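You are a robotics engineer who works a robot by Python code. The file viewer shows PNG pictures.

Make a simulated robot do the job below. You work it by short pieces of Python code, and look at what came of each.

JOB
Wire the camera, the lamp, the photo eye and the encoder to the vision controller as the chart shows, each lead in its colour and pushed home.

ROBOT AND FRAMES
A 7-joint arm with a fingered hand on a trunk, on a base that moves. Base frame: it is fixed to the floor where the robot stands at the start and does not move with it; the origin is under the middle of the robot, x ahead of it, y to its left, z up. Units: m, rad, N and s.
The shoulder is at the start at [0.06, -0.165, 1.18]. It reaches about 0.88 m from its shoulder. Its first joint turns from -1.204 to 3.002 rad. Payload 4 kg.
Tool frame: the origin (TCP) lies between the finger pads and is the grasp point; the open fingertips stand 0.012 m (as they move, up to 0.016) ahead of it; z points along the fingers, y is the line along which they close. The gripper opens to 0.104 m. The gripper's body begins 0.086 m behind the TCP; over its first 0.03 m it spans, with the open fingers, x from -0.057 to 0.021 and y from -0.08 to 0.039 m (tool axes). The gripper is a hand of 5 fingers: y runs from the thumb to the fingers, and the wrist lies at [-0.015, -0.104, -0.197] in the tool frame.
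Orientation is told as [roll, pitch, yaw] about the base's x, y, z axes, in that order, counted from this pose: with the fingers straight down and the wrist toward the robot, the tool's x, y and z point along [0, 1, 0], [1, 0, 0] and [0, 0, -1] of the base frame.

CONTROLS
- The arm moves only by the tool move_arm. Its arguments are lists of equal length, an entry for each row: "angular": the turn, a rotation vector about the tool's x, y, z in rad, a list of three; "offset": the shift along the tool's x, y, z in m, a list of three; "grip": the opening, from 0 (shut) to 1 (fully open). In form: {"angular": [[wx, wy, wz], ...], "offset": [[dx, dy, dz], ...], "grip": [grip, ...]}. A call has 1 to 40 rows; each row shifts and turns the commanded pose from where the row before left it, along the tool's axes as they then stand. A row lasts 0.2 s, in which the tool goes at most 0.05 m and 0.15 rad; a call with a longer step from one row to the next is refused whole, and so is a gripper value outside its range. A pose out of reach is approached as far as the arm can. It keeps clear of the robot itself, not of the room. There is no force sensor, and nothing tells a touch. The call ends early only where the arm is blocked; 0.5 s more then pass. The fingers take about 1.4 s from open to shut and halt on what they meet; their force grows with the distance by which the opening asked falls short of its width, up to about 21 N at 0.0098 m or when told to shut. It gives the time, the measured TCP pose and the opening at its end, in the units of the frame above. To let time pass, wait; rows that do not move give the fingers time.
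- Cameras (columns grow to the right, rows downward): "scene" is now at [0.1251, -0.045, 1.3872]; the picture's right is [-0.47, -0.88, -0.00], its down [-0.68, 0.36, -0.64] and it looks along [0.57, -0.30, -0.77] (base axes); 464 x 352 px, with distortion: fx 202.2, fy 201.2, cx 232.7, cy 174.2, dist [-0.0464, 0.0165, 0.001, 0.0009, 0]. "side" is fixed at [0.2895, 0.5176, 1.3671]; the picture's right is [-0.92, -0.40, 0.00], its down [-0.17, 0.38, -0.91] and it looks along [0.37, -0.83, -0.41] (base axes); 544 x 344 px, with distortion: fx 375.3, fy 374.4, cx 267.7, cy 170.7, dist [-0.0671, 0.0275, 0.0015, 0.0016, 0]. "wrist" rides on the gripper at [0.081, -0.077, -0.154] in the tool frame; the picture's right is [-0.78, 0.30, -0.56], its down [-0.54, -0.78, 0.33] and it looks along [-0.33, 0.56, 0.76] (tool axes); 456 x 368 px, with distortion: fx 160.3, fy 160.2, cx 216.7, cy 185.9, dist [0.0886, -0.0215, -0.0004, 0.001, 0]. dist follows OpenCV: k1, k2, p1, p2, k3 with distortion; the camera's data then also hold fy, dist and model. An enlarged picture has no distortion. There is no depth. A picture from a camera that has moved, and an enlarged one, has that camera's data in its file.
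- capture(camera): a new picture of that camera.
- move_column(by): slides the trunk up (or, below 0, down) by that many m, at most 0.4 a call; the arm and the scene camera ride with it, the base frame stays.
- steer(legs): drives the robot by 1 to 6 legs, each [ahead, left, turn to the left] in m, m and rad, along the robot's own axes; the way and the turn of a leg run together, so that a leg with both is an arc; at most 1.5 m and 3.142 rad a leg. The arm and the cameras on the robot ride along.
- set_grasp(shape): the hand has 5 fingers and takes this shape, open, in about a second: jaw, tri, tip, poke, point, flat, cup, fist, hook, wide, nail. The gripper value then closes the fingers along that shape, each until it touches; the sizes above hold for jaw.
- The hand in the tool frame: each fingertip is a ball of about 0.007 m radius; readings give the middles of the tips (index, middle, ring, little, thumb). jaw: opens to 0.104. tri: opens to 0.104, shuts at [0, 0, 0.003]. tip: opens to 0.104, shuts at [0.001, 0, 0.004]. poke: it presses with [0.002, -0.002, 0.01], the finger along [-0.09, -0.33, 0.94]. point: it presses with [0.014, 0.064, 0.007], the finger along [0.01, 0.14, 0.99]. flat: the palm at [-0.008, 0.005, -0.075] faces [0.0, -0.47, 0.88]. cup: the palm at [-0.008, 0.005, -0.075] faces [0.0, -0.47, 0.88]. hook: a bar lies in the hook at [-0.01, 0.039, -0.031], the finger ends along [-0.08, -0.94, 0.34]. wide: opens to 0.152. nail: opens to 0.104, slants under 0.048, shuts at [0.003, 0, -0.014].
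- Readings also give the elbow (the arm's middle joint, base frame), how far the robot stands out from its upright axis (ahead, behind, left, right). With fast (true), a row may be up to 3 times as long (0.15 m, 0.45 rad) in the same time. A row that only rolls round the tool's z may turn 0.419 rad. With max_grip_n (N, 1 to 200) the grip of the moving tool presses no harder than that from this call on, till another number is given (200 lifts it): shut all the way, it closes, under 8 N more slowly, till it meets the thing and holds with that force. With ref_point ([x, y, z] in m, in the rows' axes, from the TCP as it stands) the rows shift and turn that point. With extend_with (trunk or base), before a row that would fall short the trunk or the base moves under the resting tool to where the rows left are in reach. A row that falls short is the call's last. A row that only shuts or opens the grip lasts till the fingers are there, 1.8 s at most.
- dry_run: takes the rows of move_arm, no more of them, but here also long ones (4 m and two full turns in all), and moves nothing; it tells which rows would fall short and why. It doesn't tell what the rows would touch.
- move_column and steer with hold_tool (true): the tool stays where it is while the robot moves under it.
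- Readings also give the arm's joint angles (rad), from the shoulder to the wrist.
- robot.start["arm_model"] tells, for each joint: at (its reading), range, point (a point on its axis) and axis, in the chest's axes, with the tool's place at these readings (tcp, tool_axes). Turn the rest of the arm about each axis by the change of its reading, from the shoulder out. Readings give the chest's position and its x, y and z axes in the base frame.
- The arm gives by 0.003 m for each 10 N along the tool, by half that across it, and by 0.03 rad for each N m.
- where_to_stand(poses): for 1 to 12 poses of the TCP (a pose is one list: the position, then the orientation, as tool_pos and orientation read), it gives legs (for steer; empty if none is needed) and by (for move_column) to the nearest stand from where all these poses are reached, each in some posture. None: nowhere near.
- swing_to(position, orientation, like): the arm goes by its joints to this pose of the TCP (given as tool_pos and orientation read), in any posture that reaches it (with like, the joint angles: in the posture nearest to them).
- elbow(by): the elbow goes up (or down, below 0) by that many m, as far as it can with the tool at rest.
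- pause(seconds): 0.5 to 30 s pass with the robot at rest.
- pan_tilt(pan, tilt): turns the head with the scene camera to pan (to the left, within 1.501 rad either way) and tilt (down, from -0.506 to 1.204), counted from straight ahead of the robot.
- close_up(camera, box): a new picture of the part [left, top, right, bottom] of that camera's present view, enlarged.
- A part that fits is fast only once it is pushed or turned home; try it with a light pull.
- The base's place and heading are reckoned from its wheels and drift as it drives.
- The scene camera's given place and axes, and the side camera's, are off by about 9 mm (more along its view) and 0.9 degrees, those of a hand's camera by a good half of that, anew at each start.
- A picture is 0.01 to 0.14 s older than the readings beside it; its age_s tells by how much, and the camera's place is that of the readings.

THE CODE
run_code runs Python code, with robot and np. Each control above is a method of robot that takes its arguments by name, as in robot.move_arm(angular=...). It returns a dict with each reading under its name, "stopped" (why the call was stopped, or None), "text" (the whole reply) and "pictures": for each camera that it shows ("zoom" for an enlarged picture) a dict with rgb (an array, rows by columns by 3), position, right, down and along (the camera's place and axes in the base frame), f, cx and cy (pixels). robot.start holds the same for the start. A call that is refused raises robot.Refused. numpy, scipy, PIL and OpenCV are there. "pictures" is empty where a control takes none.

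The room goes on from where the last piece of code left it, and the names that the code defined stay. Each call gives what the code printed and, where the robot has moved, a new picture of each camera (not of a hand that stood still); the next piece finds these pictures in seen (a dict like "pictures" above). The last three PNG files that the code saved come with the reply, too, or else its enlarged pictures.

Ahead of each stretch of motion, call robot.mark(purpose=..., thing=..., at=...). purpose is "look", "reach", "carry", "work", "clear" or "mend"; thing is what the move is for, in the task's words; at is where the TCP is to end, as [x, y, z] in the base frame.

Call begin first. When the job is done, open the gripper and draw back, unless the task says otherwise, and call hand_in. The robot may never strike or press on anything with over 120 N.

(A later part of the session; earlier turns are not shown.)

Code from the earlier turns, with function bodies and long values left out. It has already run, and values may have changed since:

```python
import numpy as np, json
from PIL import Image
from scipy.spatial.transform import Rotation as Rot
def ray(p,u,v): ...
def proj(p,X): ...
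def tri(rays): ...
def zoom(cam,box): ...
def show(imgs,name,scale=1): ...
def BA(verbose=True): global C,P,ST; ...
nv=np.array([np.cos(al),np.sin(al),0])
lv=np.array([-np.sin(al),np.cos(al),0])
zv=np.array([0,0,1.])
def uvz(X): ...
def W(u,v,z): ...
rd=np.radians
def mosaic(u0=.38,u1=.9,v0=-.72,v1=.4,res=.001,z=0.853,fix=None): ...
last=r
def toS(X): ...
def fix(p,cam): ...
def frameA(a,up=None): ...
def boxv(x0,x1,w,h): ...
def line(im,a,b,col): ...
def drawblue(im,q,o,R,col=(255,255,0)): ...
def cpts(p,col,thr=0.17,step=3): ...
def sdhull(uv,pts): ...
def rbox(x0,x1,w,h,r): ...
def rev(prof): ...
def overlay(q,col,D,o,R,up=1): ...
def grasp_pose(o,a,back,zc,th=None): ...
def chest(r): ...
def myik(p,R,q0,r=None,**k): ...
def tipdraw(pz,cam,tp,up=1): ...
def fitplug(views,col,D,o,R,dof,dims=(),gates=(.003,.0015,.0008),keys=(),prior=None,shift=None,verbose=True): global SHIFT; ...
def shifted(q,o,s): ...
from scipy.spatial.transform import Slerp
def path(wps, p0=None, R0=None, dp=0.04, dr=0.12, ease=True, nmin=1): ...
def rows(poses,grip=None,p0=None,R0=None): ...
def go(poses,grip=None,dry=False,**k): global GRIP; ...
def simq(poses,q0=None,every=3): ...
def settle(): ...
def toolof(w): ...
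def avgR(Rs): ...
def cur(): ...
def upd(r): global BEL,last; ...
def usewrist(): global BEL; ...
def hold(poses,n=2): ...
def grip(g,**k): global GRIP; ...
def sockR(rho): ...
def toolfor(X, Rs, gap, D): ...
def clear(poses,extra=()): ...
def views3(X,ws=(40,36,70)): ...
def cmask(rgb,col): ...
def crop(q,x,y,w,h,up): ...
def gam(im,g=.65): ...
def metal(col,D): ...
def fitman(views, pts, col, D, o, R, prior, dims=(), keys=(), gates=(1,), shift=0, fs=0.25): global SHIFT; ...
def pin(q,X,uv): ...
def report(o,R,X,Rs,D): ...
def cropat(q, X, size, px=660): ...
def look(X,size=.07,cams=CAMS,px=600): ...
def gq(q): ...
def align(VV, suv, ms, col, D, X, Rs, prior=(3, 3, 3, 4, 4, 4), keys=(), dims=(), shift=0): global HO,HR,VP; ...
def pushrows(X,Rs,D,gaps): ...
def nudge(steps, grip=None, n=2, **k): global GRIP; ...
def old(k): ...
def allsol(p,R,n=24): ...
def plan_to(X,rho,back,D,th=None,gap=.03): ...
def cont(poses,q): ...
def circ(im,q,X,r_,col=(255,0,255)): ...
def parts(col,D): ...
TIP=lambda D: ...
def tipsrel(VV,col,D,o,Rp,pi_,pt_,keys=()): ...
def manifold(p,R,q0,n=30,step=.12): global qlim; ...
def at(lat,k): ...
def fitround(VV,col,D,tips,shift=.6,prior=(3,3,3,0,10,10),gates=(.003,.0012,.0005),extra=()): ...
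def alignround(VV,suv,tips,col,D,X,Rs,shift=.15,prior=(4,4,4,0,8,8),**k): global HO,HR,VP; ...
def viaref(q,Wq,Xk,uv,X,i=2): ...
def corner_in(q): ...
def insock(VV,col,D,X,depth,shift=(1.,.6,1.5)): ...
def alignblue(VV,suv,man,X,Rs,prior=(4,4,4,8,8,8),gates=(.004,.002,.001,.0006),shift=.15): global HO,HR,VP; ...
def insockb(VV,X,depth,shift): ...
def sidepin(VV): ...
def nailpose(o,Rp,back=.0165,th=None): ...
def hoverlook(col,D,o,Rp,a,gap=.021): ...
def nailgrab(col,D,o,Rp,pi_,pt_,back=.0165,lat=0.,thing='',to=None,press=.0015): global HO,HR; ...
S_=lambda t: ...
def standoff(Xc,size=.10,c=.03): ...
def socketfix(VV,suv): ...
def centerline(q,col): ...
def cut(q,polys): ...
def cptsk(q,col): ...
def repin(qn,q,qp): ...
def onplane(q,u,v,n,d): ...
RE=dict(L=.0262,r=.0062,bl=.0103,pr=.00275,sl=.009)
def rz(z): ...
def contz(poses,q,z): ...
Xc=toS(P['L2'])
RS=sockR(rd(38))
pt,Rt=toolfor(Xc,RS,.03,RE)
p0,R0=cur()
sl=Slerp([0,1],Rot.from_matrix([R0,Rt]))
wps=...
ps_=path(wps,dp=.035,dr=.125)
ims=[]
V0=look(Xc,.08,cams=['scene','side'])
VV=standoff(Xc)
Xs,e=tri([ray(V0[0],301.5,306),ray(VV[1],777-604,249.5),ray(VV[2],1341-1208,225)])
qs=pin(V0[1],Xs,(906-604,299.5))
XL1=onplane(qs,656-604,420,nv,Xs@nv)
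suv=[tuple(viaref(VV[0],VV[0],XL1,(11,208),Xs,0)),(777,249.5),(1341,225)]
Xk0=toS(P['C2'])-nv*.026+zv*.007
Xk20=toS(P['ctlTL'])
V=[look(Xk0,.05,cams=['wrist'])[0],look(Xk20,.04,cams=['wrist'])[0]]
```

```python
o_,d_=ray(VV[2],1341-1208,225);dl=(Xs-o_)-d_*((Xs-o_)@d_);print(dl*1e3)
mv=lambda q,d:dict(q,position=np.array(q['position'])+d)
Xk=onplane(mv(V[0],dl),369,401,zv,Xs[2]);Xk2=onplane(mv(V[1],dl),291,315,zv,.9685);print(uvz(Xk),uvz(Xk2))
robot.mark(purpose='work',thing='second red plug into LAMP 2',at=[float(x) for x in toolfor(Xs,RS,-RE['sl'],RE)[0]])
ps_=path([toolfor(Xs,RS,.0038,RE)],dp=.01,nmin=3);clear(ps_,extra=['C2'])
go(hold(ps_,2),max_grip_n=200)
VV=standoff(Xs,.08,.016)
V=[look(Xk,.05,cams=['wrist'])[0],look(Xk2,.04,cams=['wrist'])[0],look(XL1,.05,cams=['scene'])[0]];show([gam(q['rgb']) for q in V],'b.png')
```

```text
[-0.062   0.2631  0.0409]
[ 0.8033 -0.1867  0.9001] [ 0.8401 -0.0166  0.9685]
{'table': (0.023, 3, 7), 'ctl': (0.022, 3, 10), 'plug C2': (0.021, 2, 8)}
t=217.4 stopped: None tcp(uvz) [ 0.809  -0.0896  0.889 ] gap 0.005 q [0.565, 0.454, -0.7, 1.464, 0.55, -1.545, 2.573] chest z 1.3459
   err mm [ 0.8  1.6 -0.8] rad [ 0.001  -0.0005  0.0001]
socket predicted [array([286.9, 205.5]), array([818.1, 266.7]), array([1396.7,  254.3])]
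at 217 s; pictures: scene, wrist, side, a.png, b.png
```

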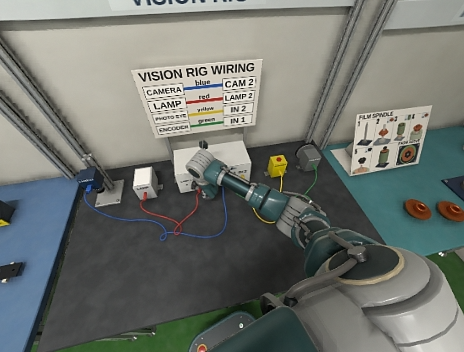

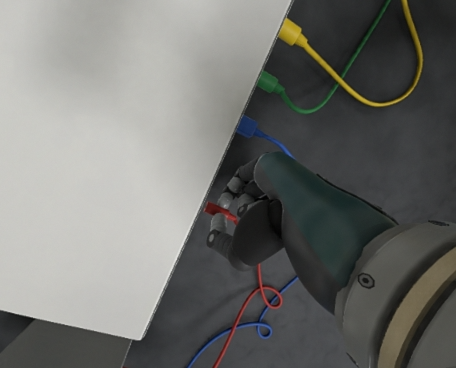

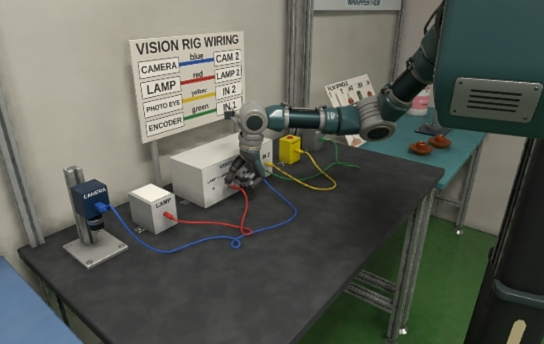

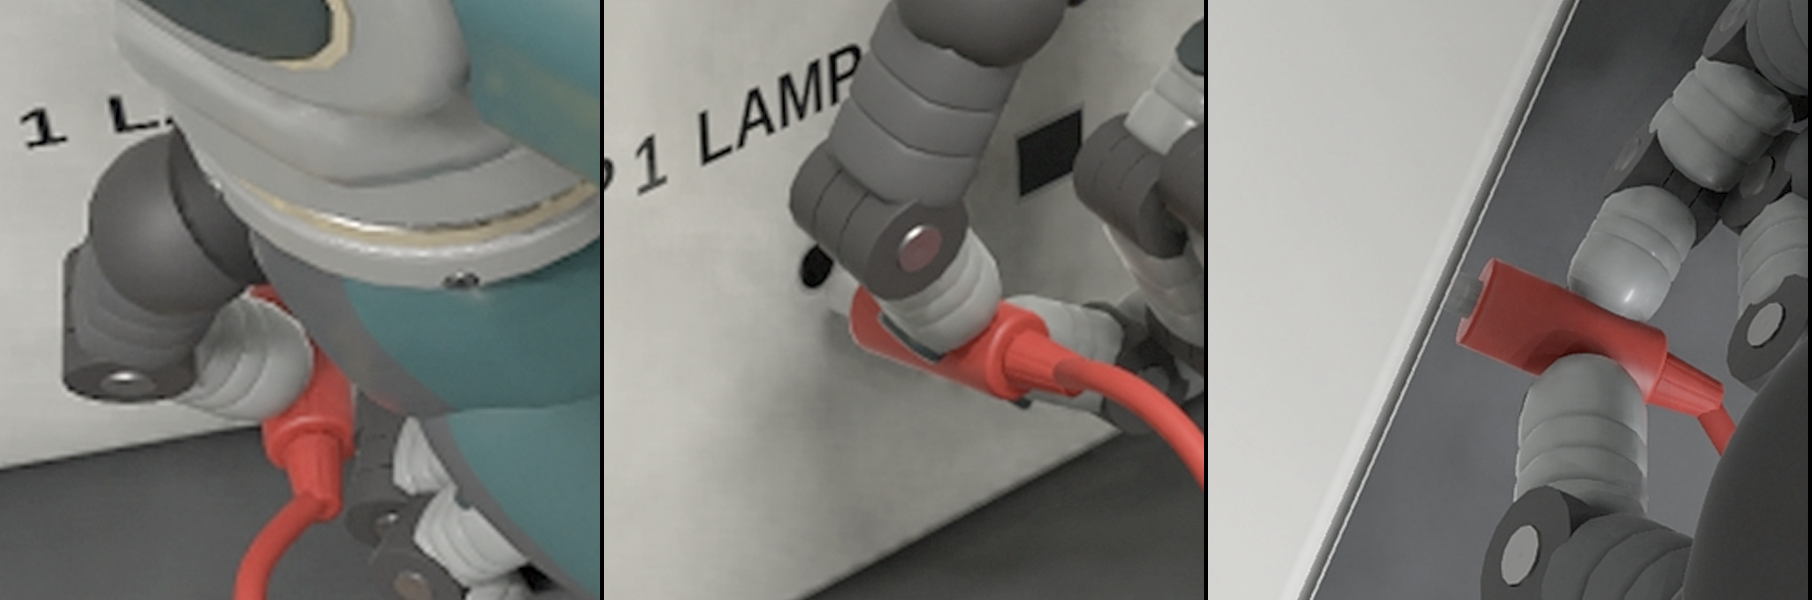

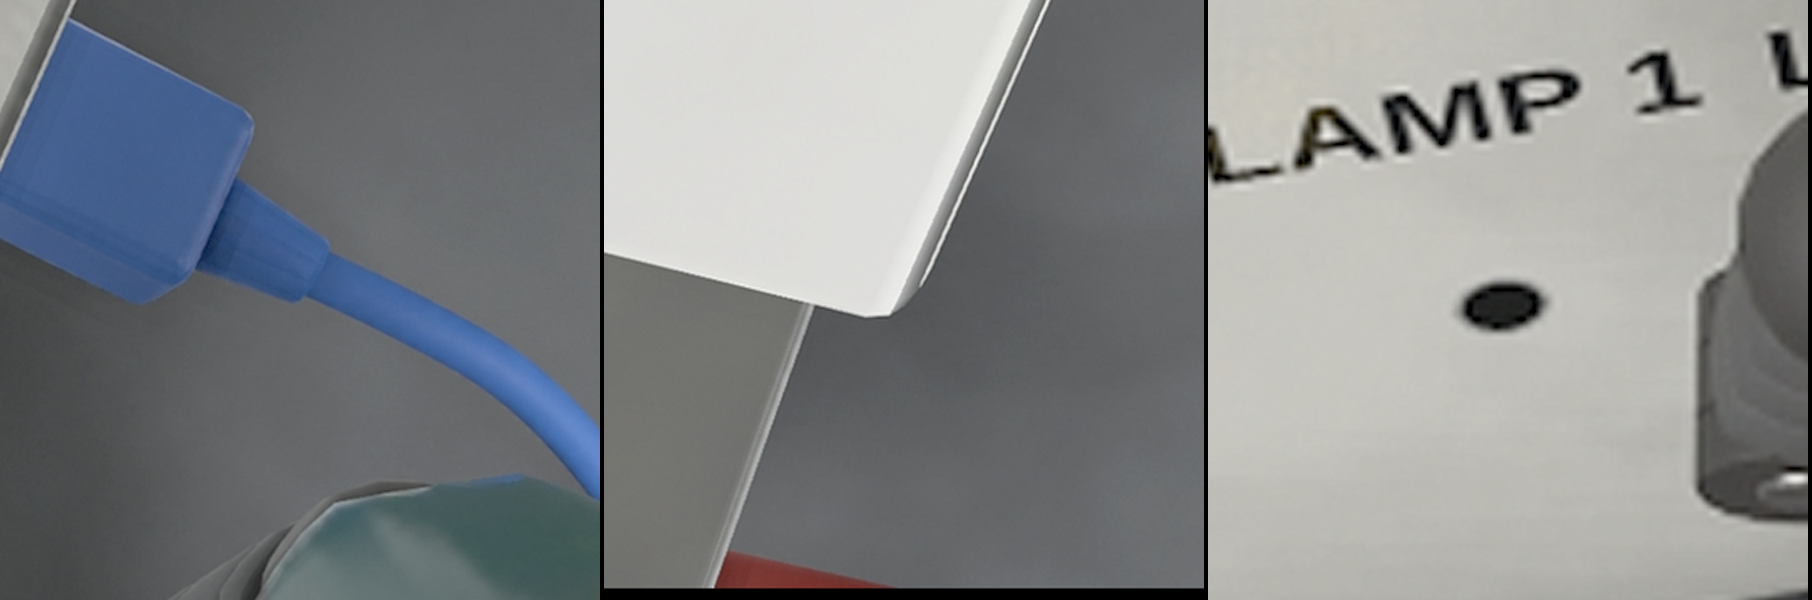

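```python
rs=[ray(V[0],301,301),ray(V[1],890-604,315)];A=np.eye(3)*.05;b=np.zeros(3)
for (o_,d_),X in zip(rs,[Xk,Xk2]):
    M=np.eye(3)-np.outer(d_,d_);A+=M;b+=M@(X-o_)
dl=np.linalg.solve(A,b);print(uvz(dl)*1e3)
s2=proj(mv(VV[2],dl),Xs)[0]+[1208,0];s0=viaref(VV[0],V[2],XL1,(1502-1208,306),Xs,0)
s1=proj(repin(VV[1],V0[1],qs),Xs)[0]+[604,0];print(s0,s1,s2)
suv=[tuple(s0),(817.5,266),tuple(s2)]
o,Rp=alignround(VV,suv,[None,None,None],'red',RE,Xs,RS,shift=.25,prior=(3,3,3,0,3,3),gates=(.003,.0015,.0008,.0005))
dS=(np.array(suv[1])-[604,0]-proj(VV[1],Xs)[0])*8/7
Z=look(Xs-nv*.006,.03,cams=['side']);show([gam(Z[0]['rgb'])],'b.png')
```

```text
[-0.3467 -0.3112 -0.8534]
[283.1665 209.2312] [816.6881 264.629 ] [1393.2786  256.926 ]
fit [(99, 0.23), (166, 0.2), (194, 0.27)] sd [0.21 0.25 0.24 0.35 0.36] shift [[0.4, 0.0], [-0.1, 0.1], [-0.0, 0.3]]
in hand [ 0.0193 -0.0015 -0.0081] axis [ 0.9707 -0.0376  0.2375] theta 13.7 yaw -2.2
tip rel. socket (along,left,up) mm [-3.97  0.84 -0.61] axis yaw/pitch deg [-0.9  0.2] rot err [ 0.1 -0.2 -0.9]
at 217 s; pictures: fit.png, b.png
```

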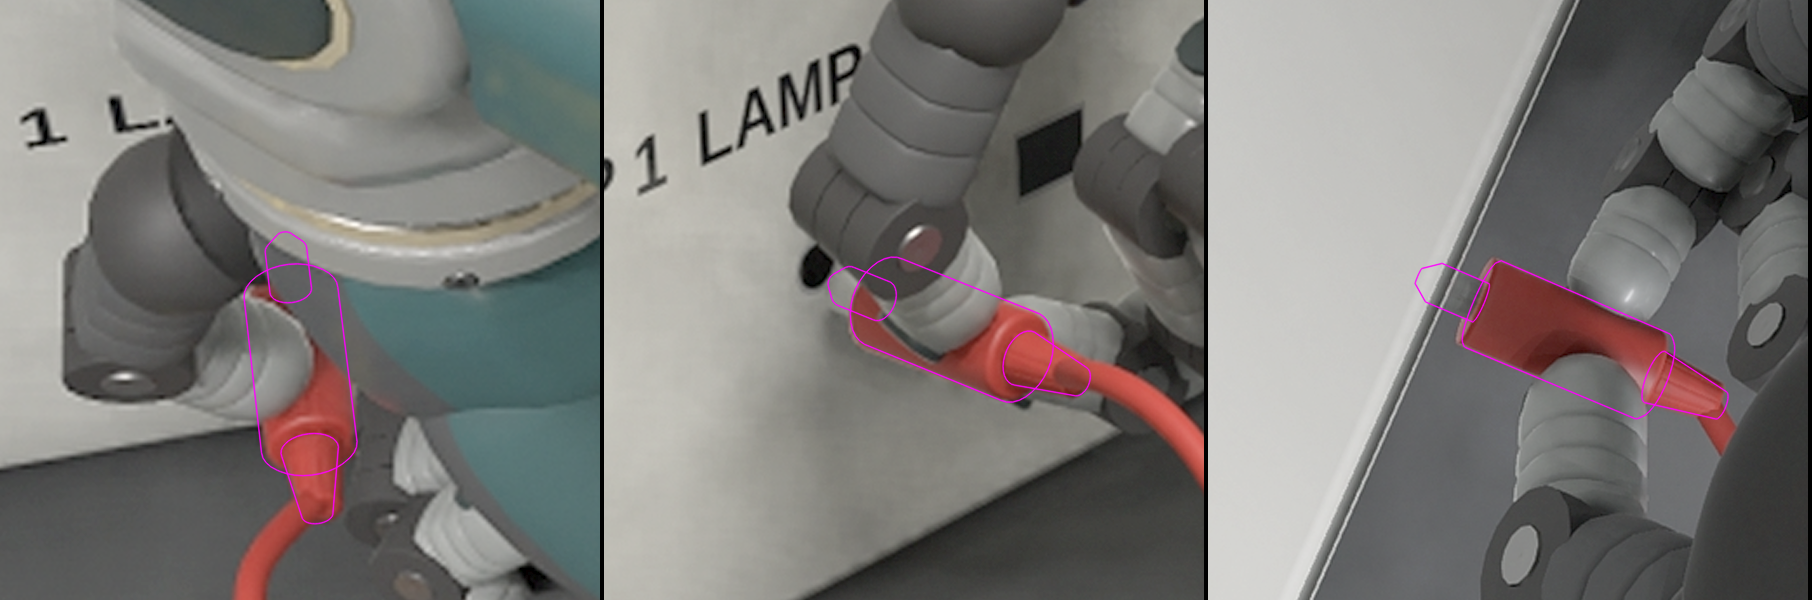

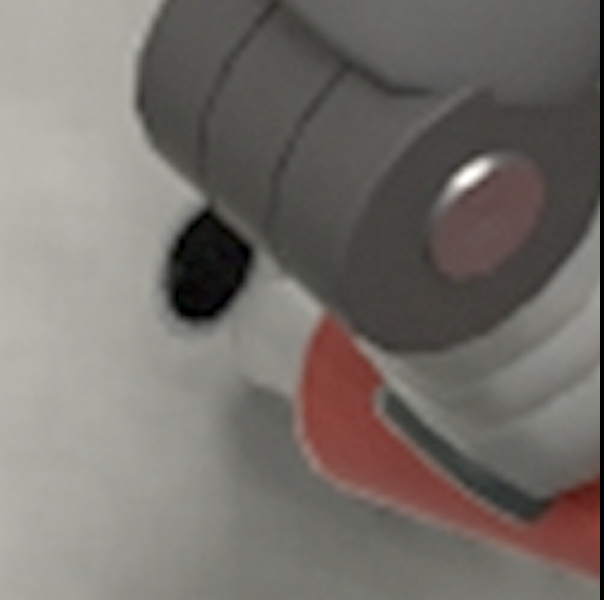

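```python
rw=pushrows(Xs,RS,RE,[.003,.0015,0,-.0015,-.0035,-.0055,-.0075])
rw=[(p+zv*d+lv*.0001,R) for (p,R),d in zip(rw,[.0002,.0002,.0002,.0003,.0005,.0008,.0011])]
go(hold(rw),max_grip_n=200)
VV=sidepin(look(Xs-nv*.012,.07));show([gam(q['rgb']) for q in VV],'a.png')
insock(VV,'red',RE,Xs,.005,shift=(1.5,.1,1.5));
```

```text
t=219.4 stopped: None tcp(uvz) [ 0.8183 -0.0902  0.8913] gap 0.0046 q [0.595, 0.454, -0.712, 1.421, 0.571, -1.529, 2.55] chest z 1.347
   err mm [-1.8  1.1  0.6] rad [ 0.001  -0.002  -0.0066]
fit [(168, 0.47), (214, 0.33), (159, 0.34)] sd [0.4  0.25 0.22 0.58 0.48] shift [[-0.7, 1.3], [0.0, -0.0], [-0.6, 2.1]]
body front to face mm 4.6 yaw/pitch deg [ 0.6 -0.7]
at 219 s; pictures: scene, wrist, side, a.png, fit.png
```

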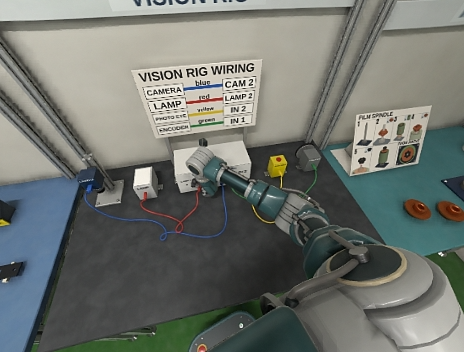

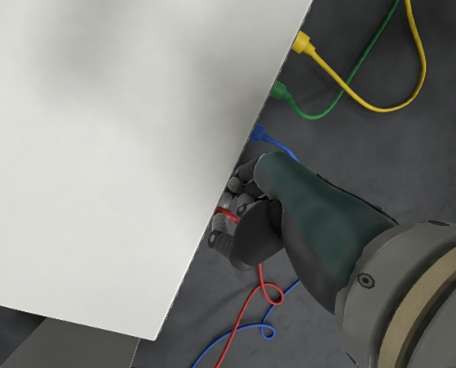

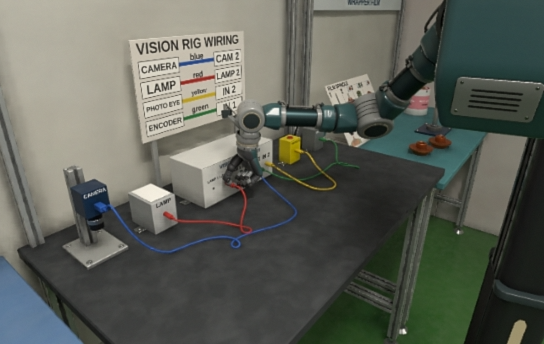

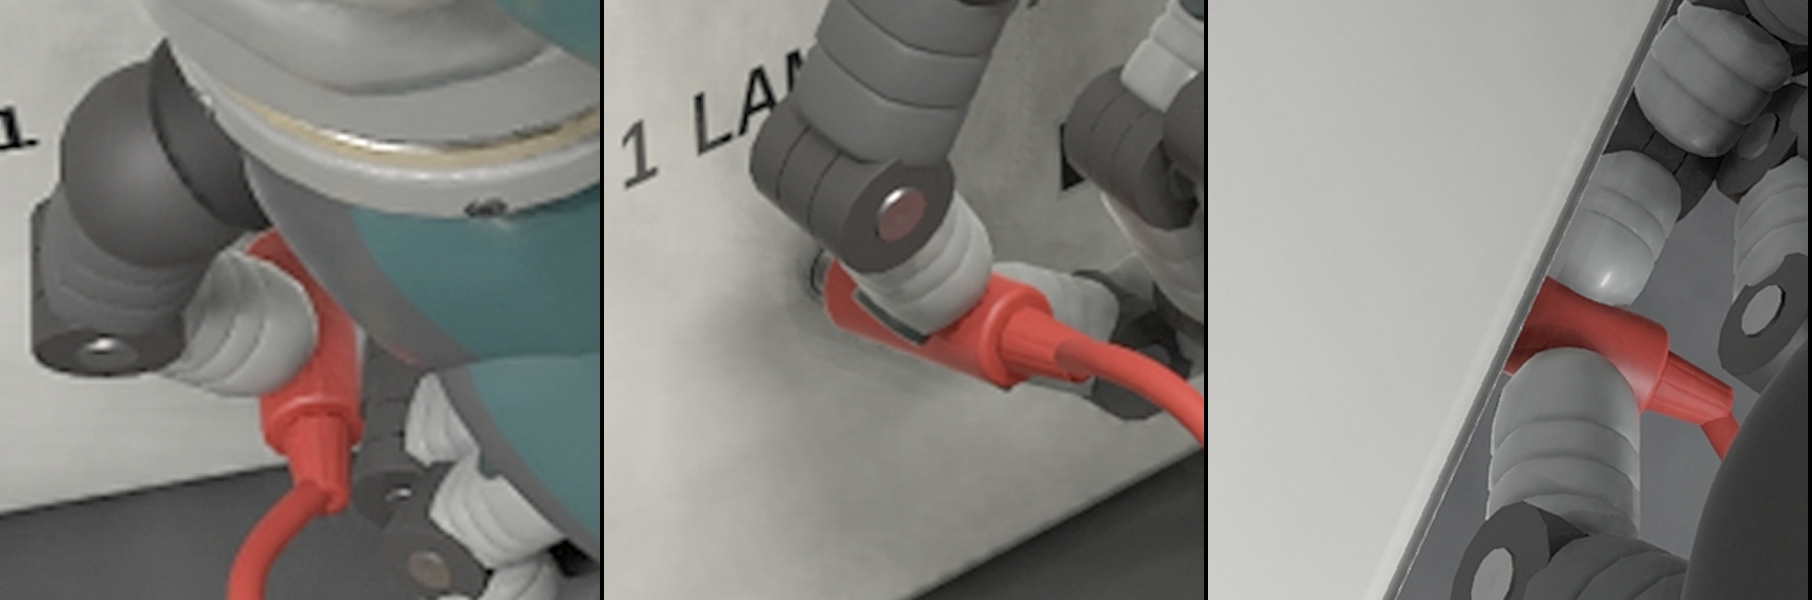

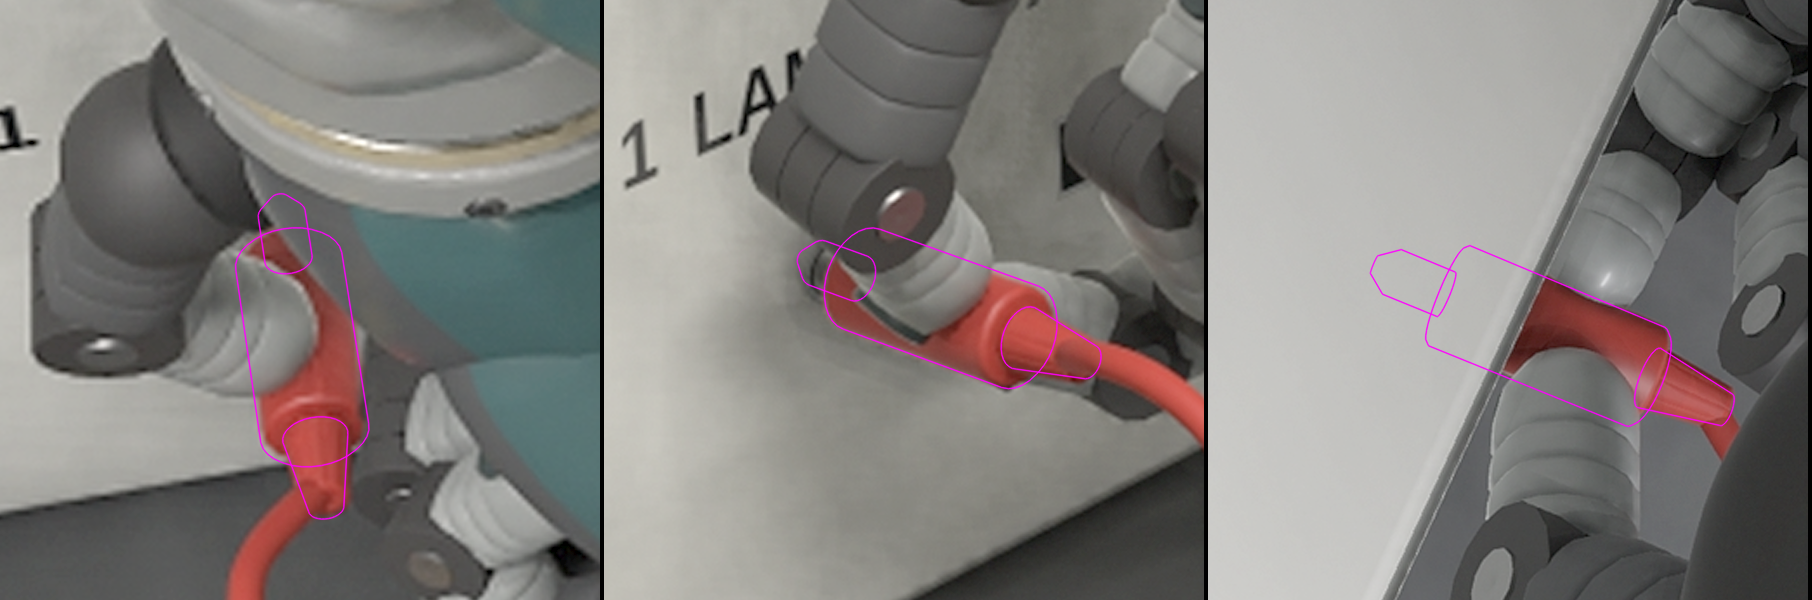

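```python
nudge([nv*.0015+zv*.0002+lv*.0002,nv*.0025+zv*.0003+lv*.0003,nv*.003+zv*.0003+lv*.0003,nv*.0025+zv*.0003+lv*.0002,nv*.0015+zv*.0001],n=2)
VV=sidepin(look(Xs-nv*.012,.07));show([gam(q['rgb']) for q in VV],'a.png')
insock(VV,'red',RE,Xs,.0085,shift=(1.5,.1,1.5));print(last['fingertips'][0],last['fingertips'][4])
```

```text
t=220.9 stopped: None tcp(uvz) [ 0.8248 -0.0896  0.8908] gap 0.0049 q [0.616, 0.44, -0.712, 1.377, 0.574, -1.52, 2.529] chest z 1.3461
fit [(133, 0.45), (186, 0.36), (114, 0.35)] sd [0.51 0.25 0.22 0.56 0.44] shift [[-0.7, 1.3], [0.0, -0.0], [-2.5, 0.5]]
body front to face mm 0.9 yaw/pitch deg [ 1.  -0.1]
[0.0043, 0.0084, -0.0128] [0.0016, -0.0119, -0.0166]
at 221 s; pictures: scene, wrist, side, a.png, fit.png
```

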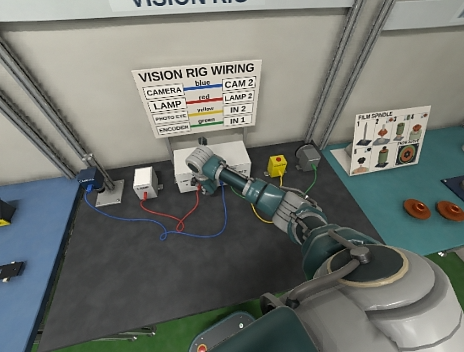

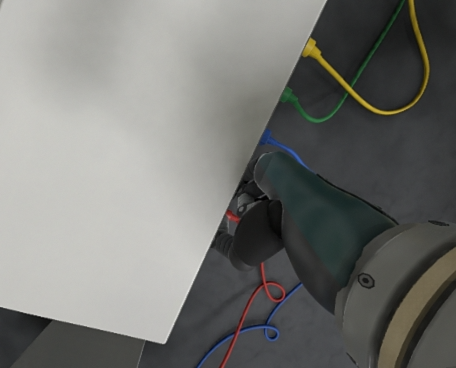

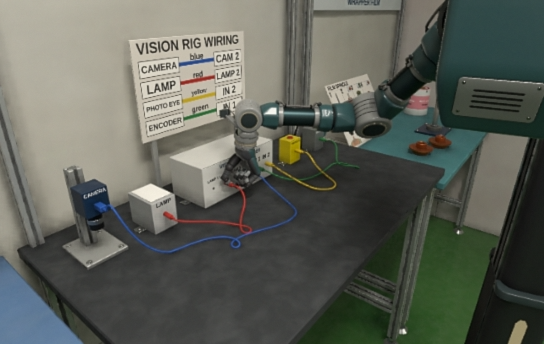

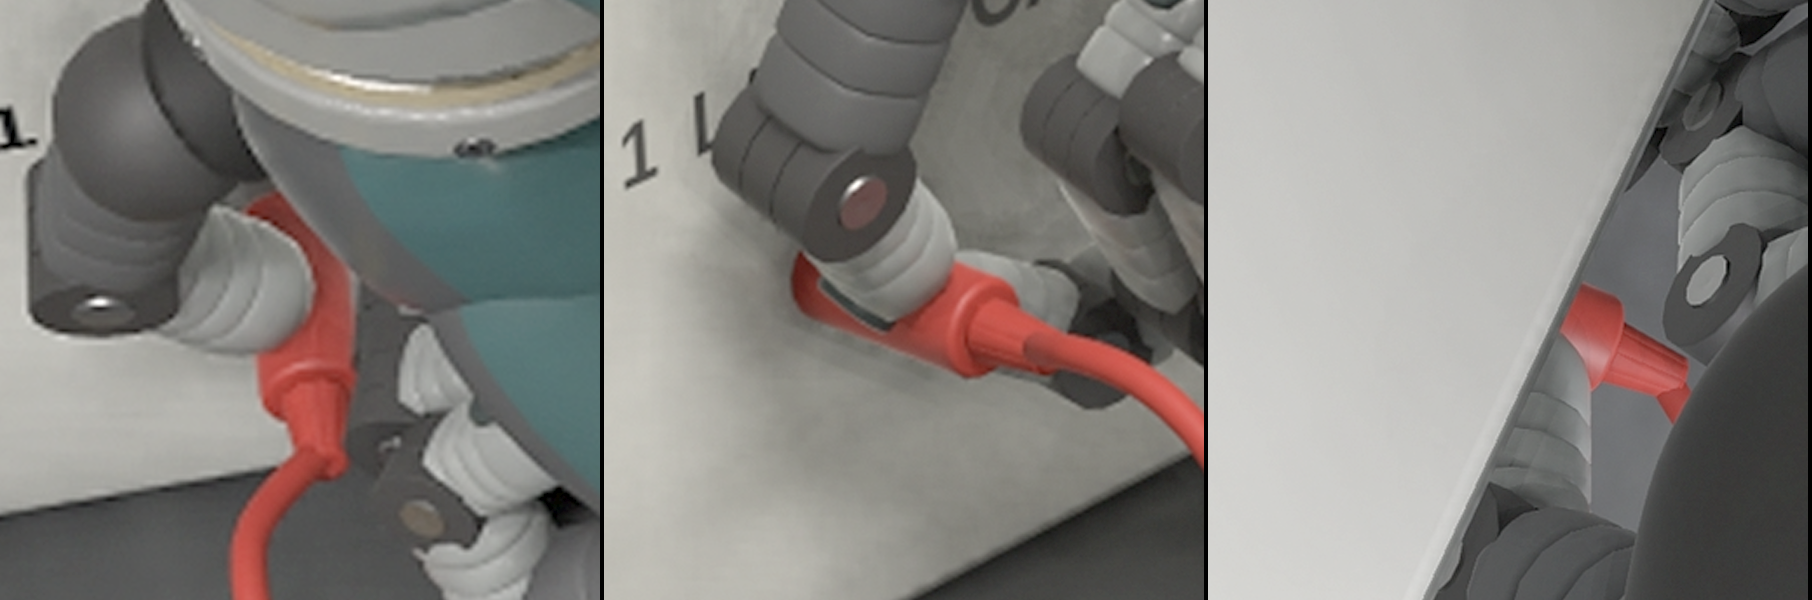

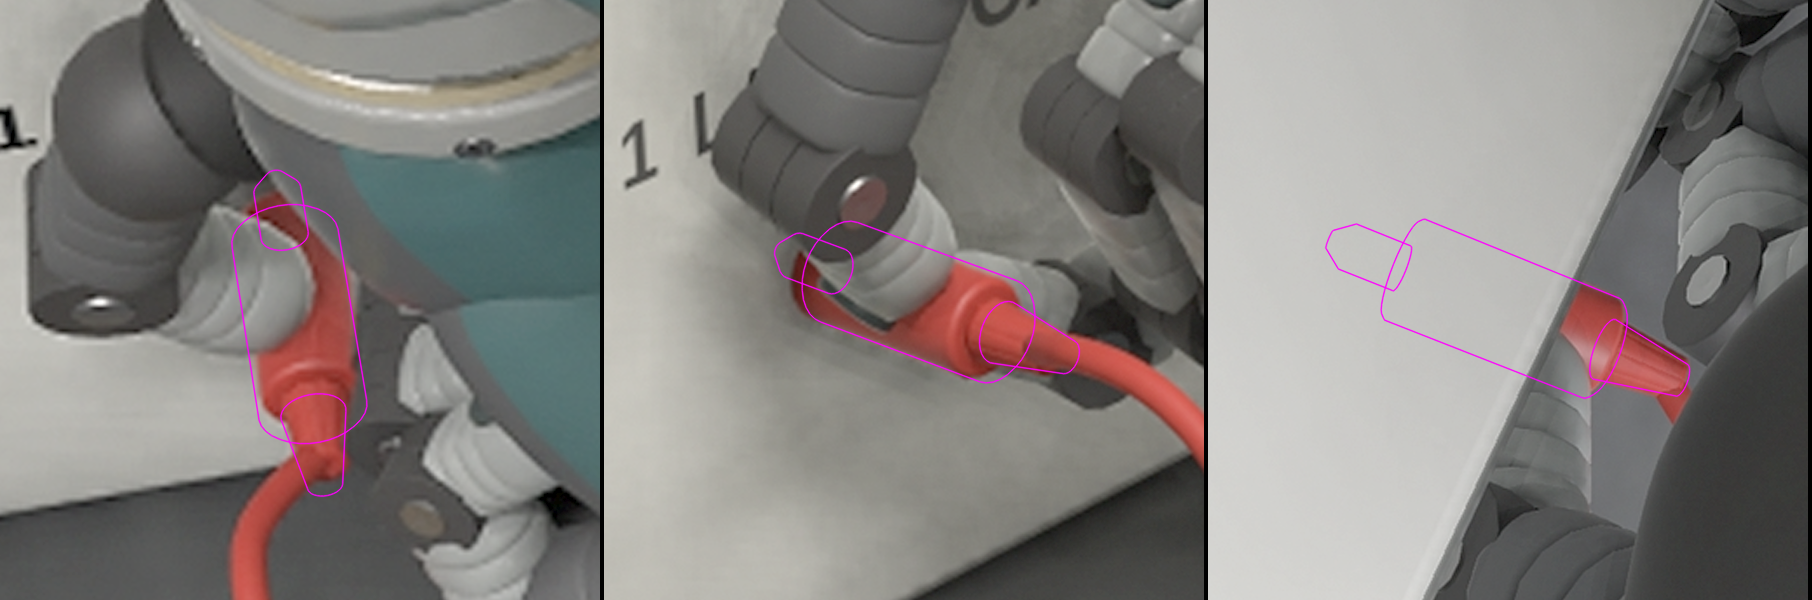

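```python
insock([VV[1]],'red',RE,Xs,.0098,shift=(.1,))
nudge([-nv*.004-zv*.0006-lv*.0002,-nv*.004-zv*.0006-lv*.0002,-nv*.003-zv*.0004],n=2)
VV=sidepin(look(Xs-nv*.012,.07));show([gam(q['rgb']) for q in VV],'a.png')
insock([VV[1]],'red',RE,Xs,.0098,shift=(.1,));print(last['fingertips'][0],last['fingertips'][4])
```

```text
fit [(211, 0.31)] sd [0.6  0.26 0.22 1.23 1.69] shift [[0.0, -0.0]]
body front to face mm -1.1 yaw/pitch deg [3.9 2.4]
t=222.0 stopped: None tcp(uvz) [ 0.8234 -0.0908  0.8913] gap 0.0051 q [0.597, 0.45, -0.707, 1.414, 0.565, -1.527, 2.543] chest z 1.3465
fit [(210, 0.31)] sd [0.6  0.26 0.22 1.22 1.67] shift [[0.0, -0.0]]
body front to face mm -1.1 yaw/pitch deg [3.5 1.6]
[0.0043, 0.0084, -0.0128] [0.0035, -0.0119, -0.0154]
at 222 s; pictures: scene, wrist, side, a.png, fit.png
```

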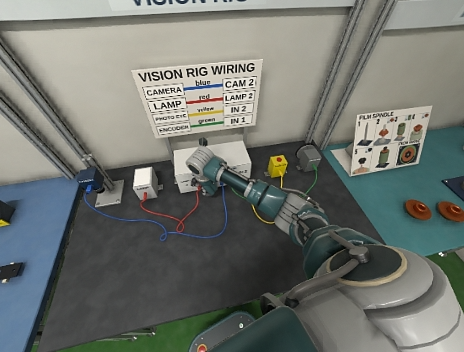

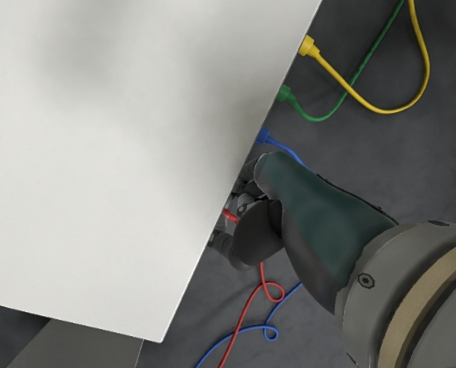

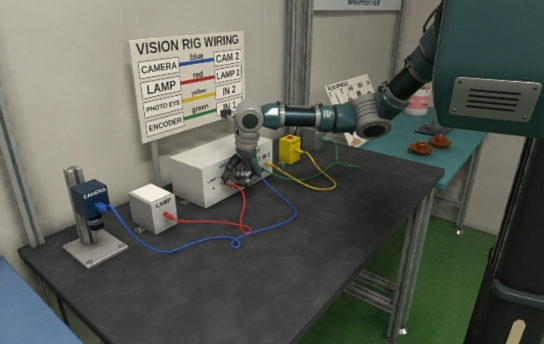

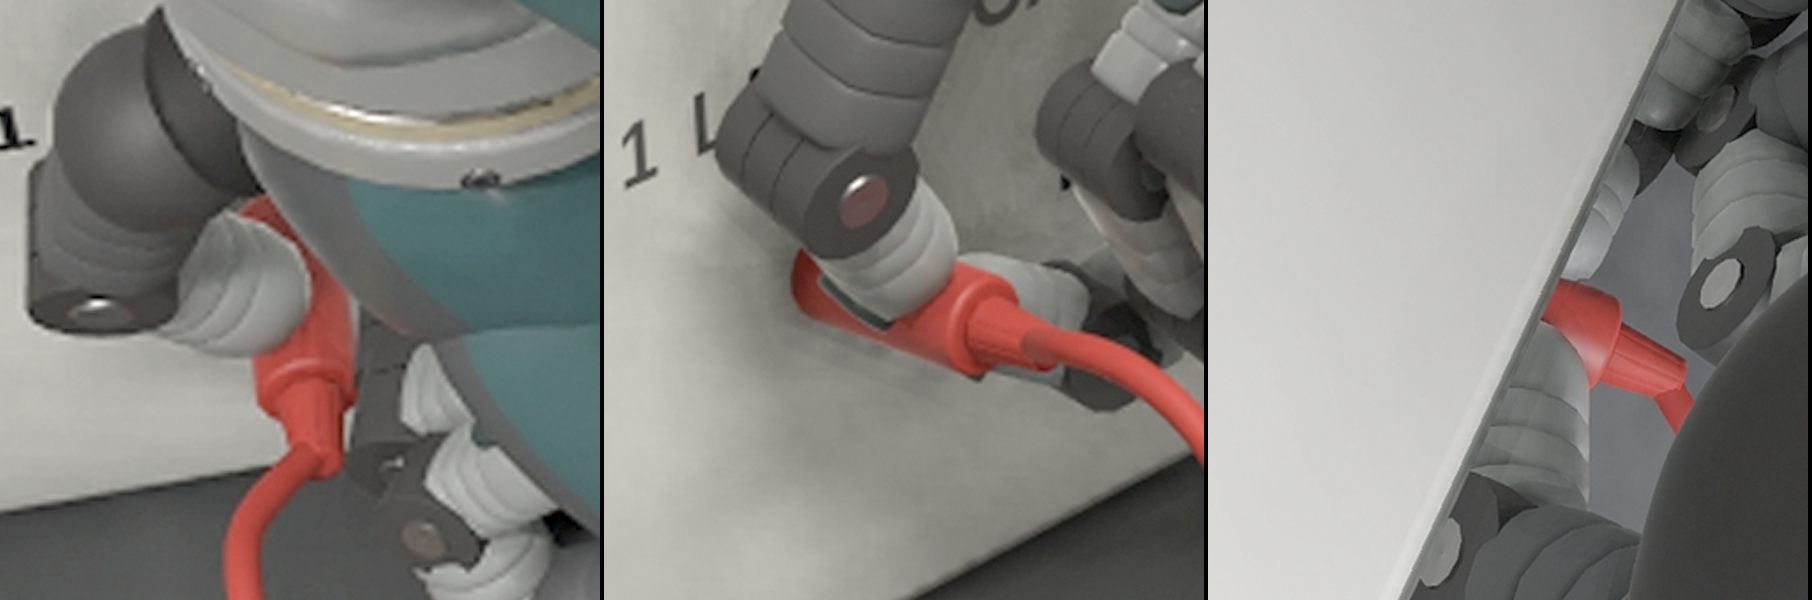

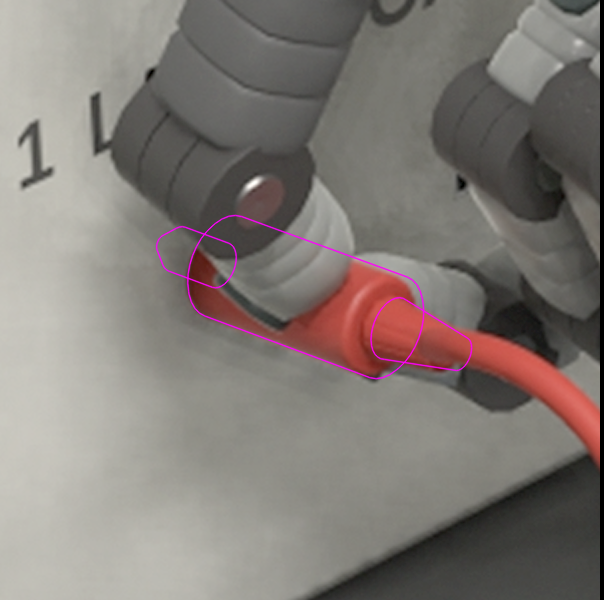

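```python
p0,R0=cur()
end=W(.60,-.17,1.0)
wps=[(p0-R0[:,2]*.024-nv*.006,R0),(p0-R0[:,2]*.06-nv*.045+zv*.015,R0),(end,R0)]
ps_=path(wps,dp=.035);clear(ps_[1:],extra=['C2','I1']);r=go(ps_,grip=.24,dry=True)
if 'every row is in reach' in r['text']:
    robot.mark(purpose='clear',thing='red plug in LAMP 2',at=[float(x) for x in end])
    r=robot.move_arm(angular=[[0,0,0]],offset=[[0,0,0]],grip=[.24]);GRIP=.24;upd(r)
    ps_=hold(path(wps,dp=.035),2);rw=rows(ps_,.24);n=len(ps_)
    rw['grip']=[float(x) for x in np.r_[[.24]*3,np.linspace(.4,1,n-5),1,1]]
    r=robot.move_arm(**rw);GRIP=1.;upd(r)
    Image.fromarray(gam(mosaic(fix=fix,u1=.95))).save('m.png')
```

```text
{'ctl': (0.036, 0, 10), 'plug C2': (0.019, 0, 8)}
every row is in reach
fingertips at the last pose, as now bent (base frame): [[0.531, -0.332, 1.005], [0.505, -0.341, 1.045], [0.488, -0.337, 1.049], [0.476, -0.333, 1.051], [0.534, -0.317, 1.019]]
t=223.5 stopped: None tcp(uvz) [ 0.8215 -0.0908  0.8911] gap 0.0258 q [0.595, 0.45, -0.707, 1.415, 0.567, -1.529, 2.545] chest z 1.3464
t=226.2 stopped: None tcp(uvz) [ 0.6001 -0.1709  1.0024] gap 0.0996 q [0.166, 0.859, -0.525, 2.426, 0.71, -1.859, 2.943] chest z 1.3448
at 226 s; pictures: scene, wrist, side, m.png
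```

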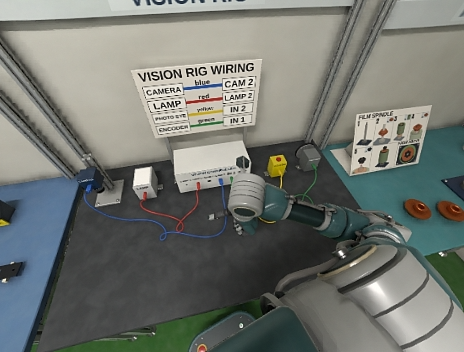

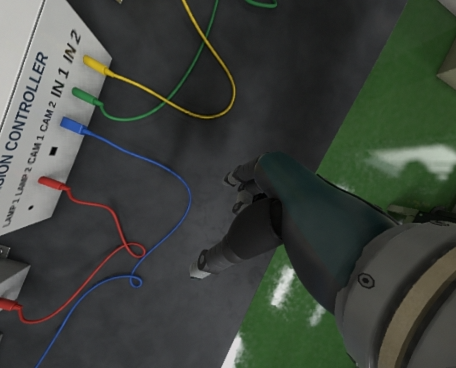

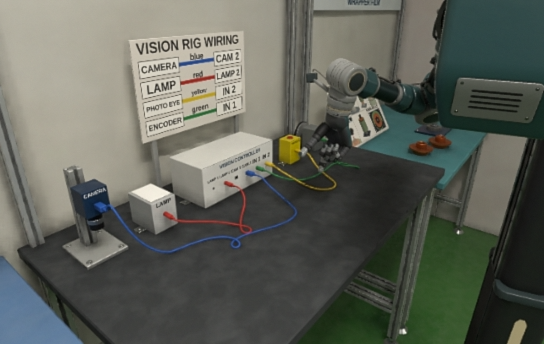

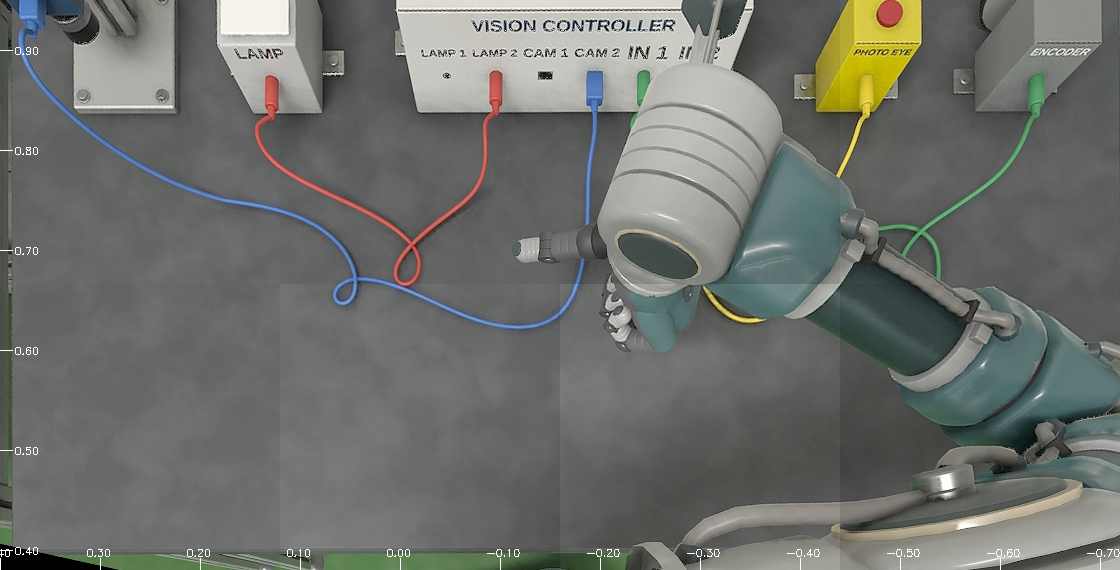

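```python
r1=[];r2=[]
for k in['cam','lamp','L2','C2','I1','I2','pe','enc']:
    X=toS(P[k])-nv*.008+zv*.006
    c2='wrist' if k in('I1','I2') else 'scene'
    a_,b_=look(X,.075,cams=['side',c2],px=440);r1.append(gam(a_['rgb']));r2.append(gam(b_['rgb']))
for nm,s in(('a.png',slice(0,4)),('b.png',slice(4,8))):
    Image.fromarray(np.vstack([np.hstack(r1[s]),np.hstack(r2[s])])).save(nm)
Image.fromarray(zoom('scene',[120,50,275,145])['rgb']).save('c.png')
```

```text
at 226 s; pictures: a.png, b.png, c.png
```

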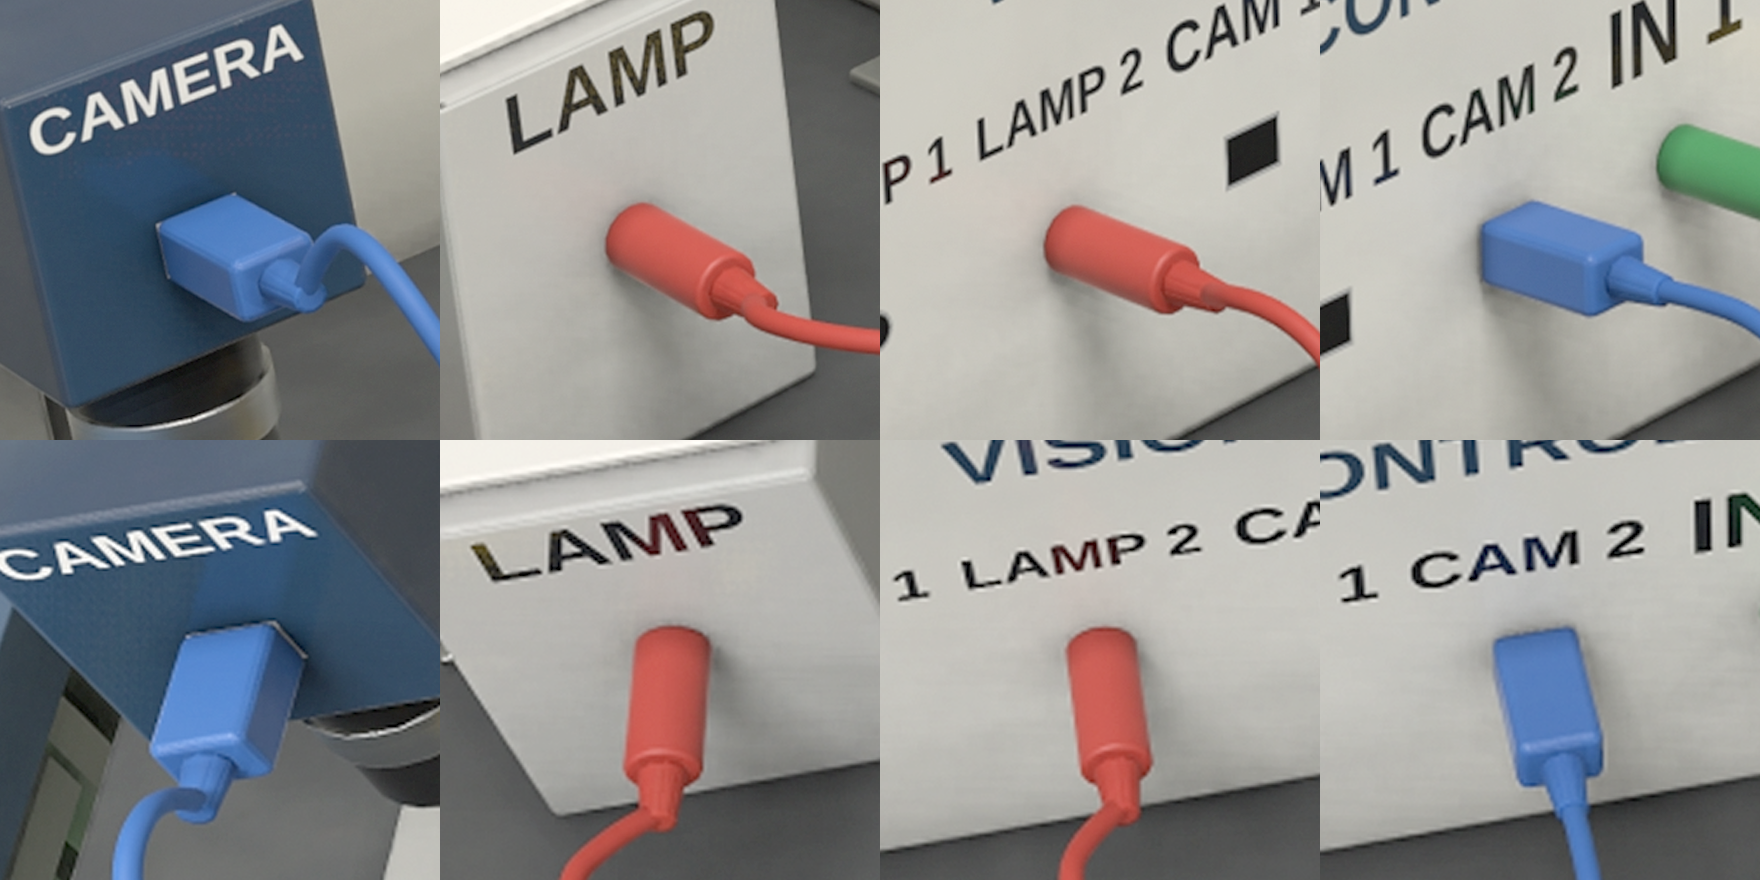

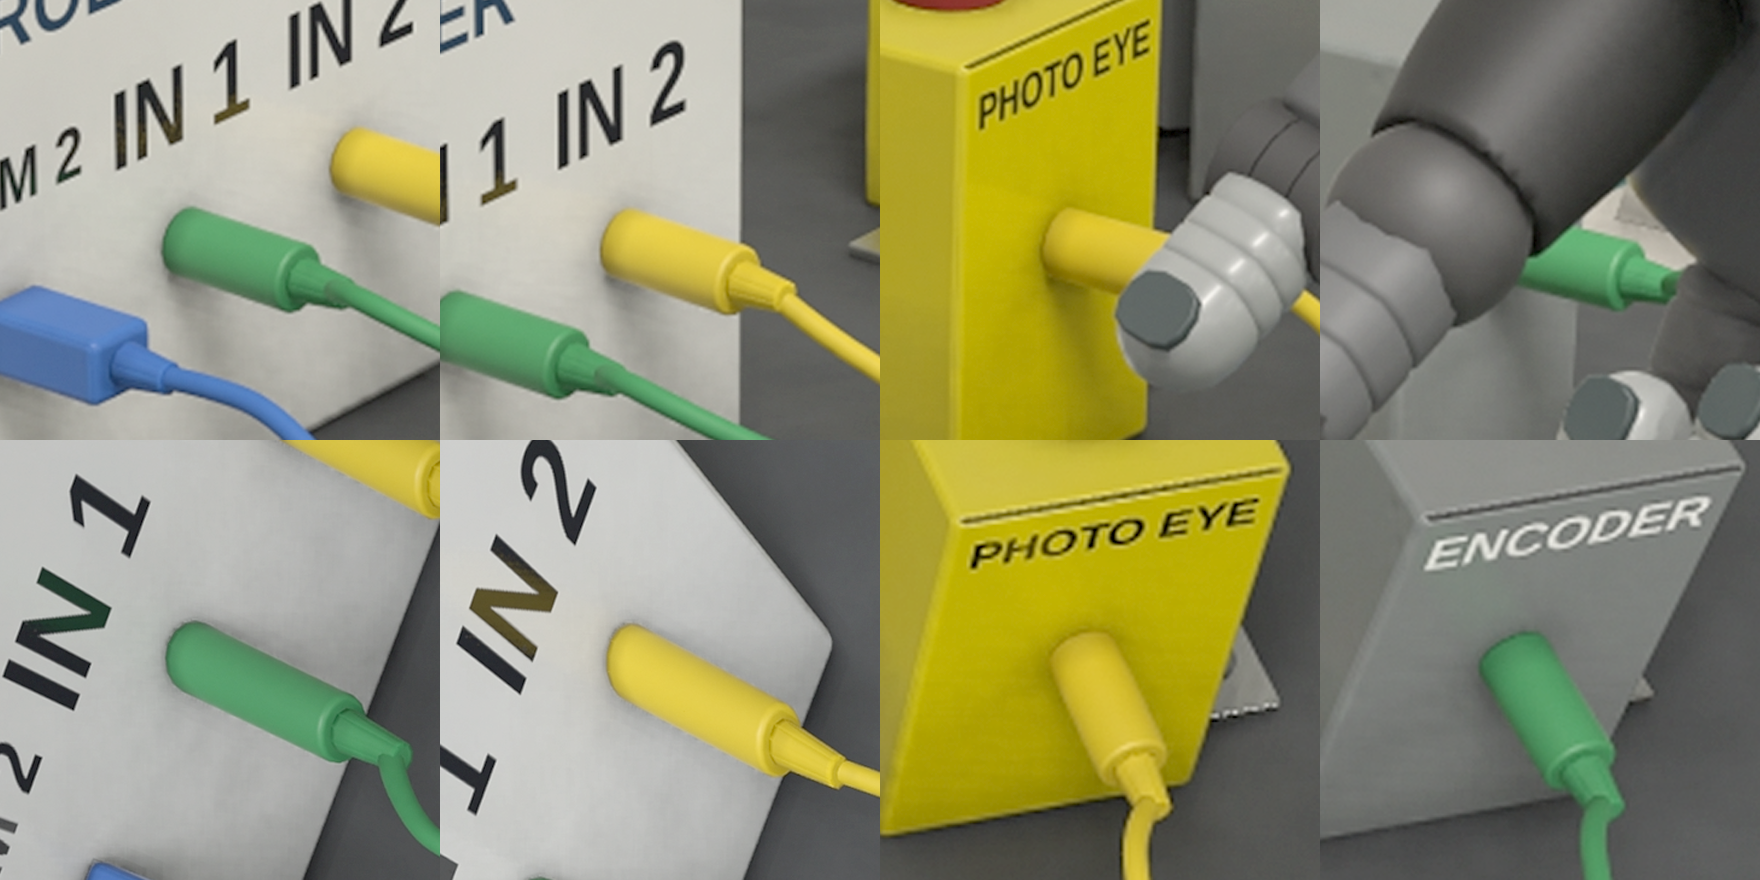

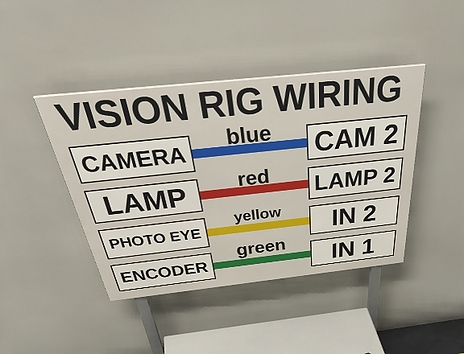

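Request:
hand_in()

```text
Handed in.
```

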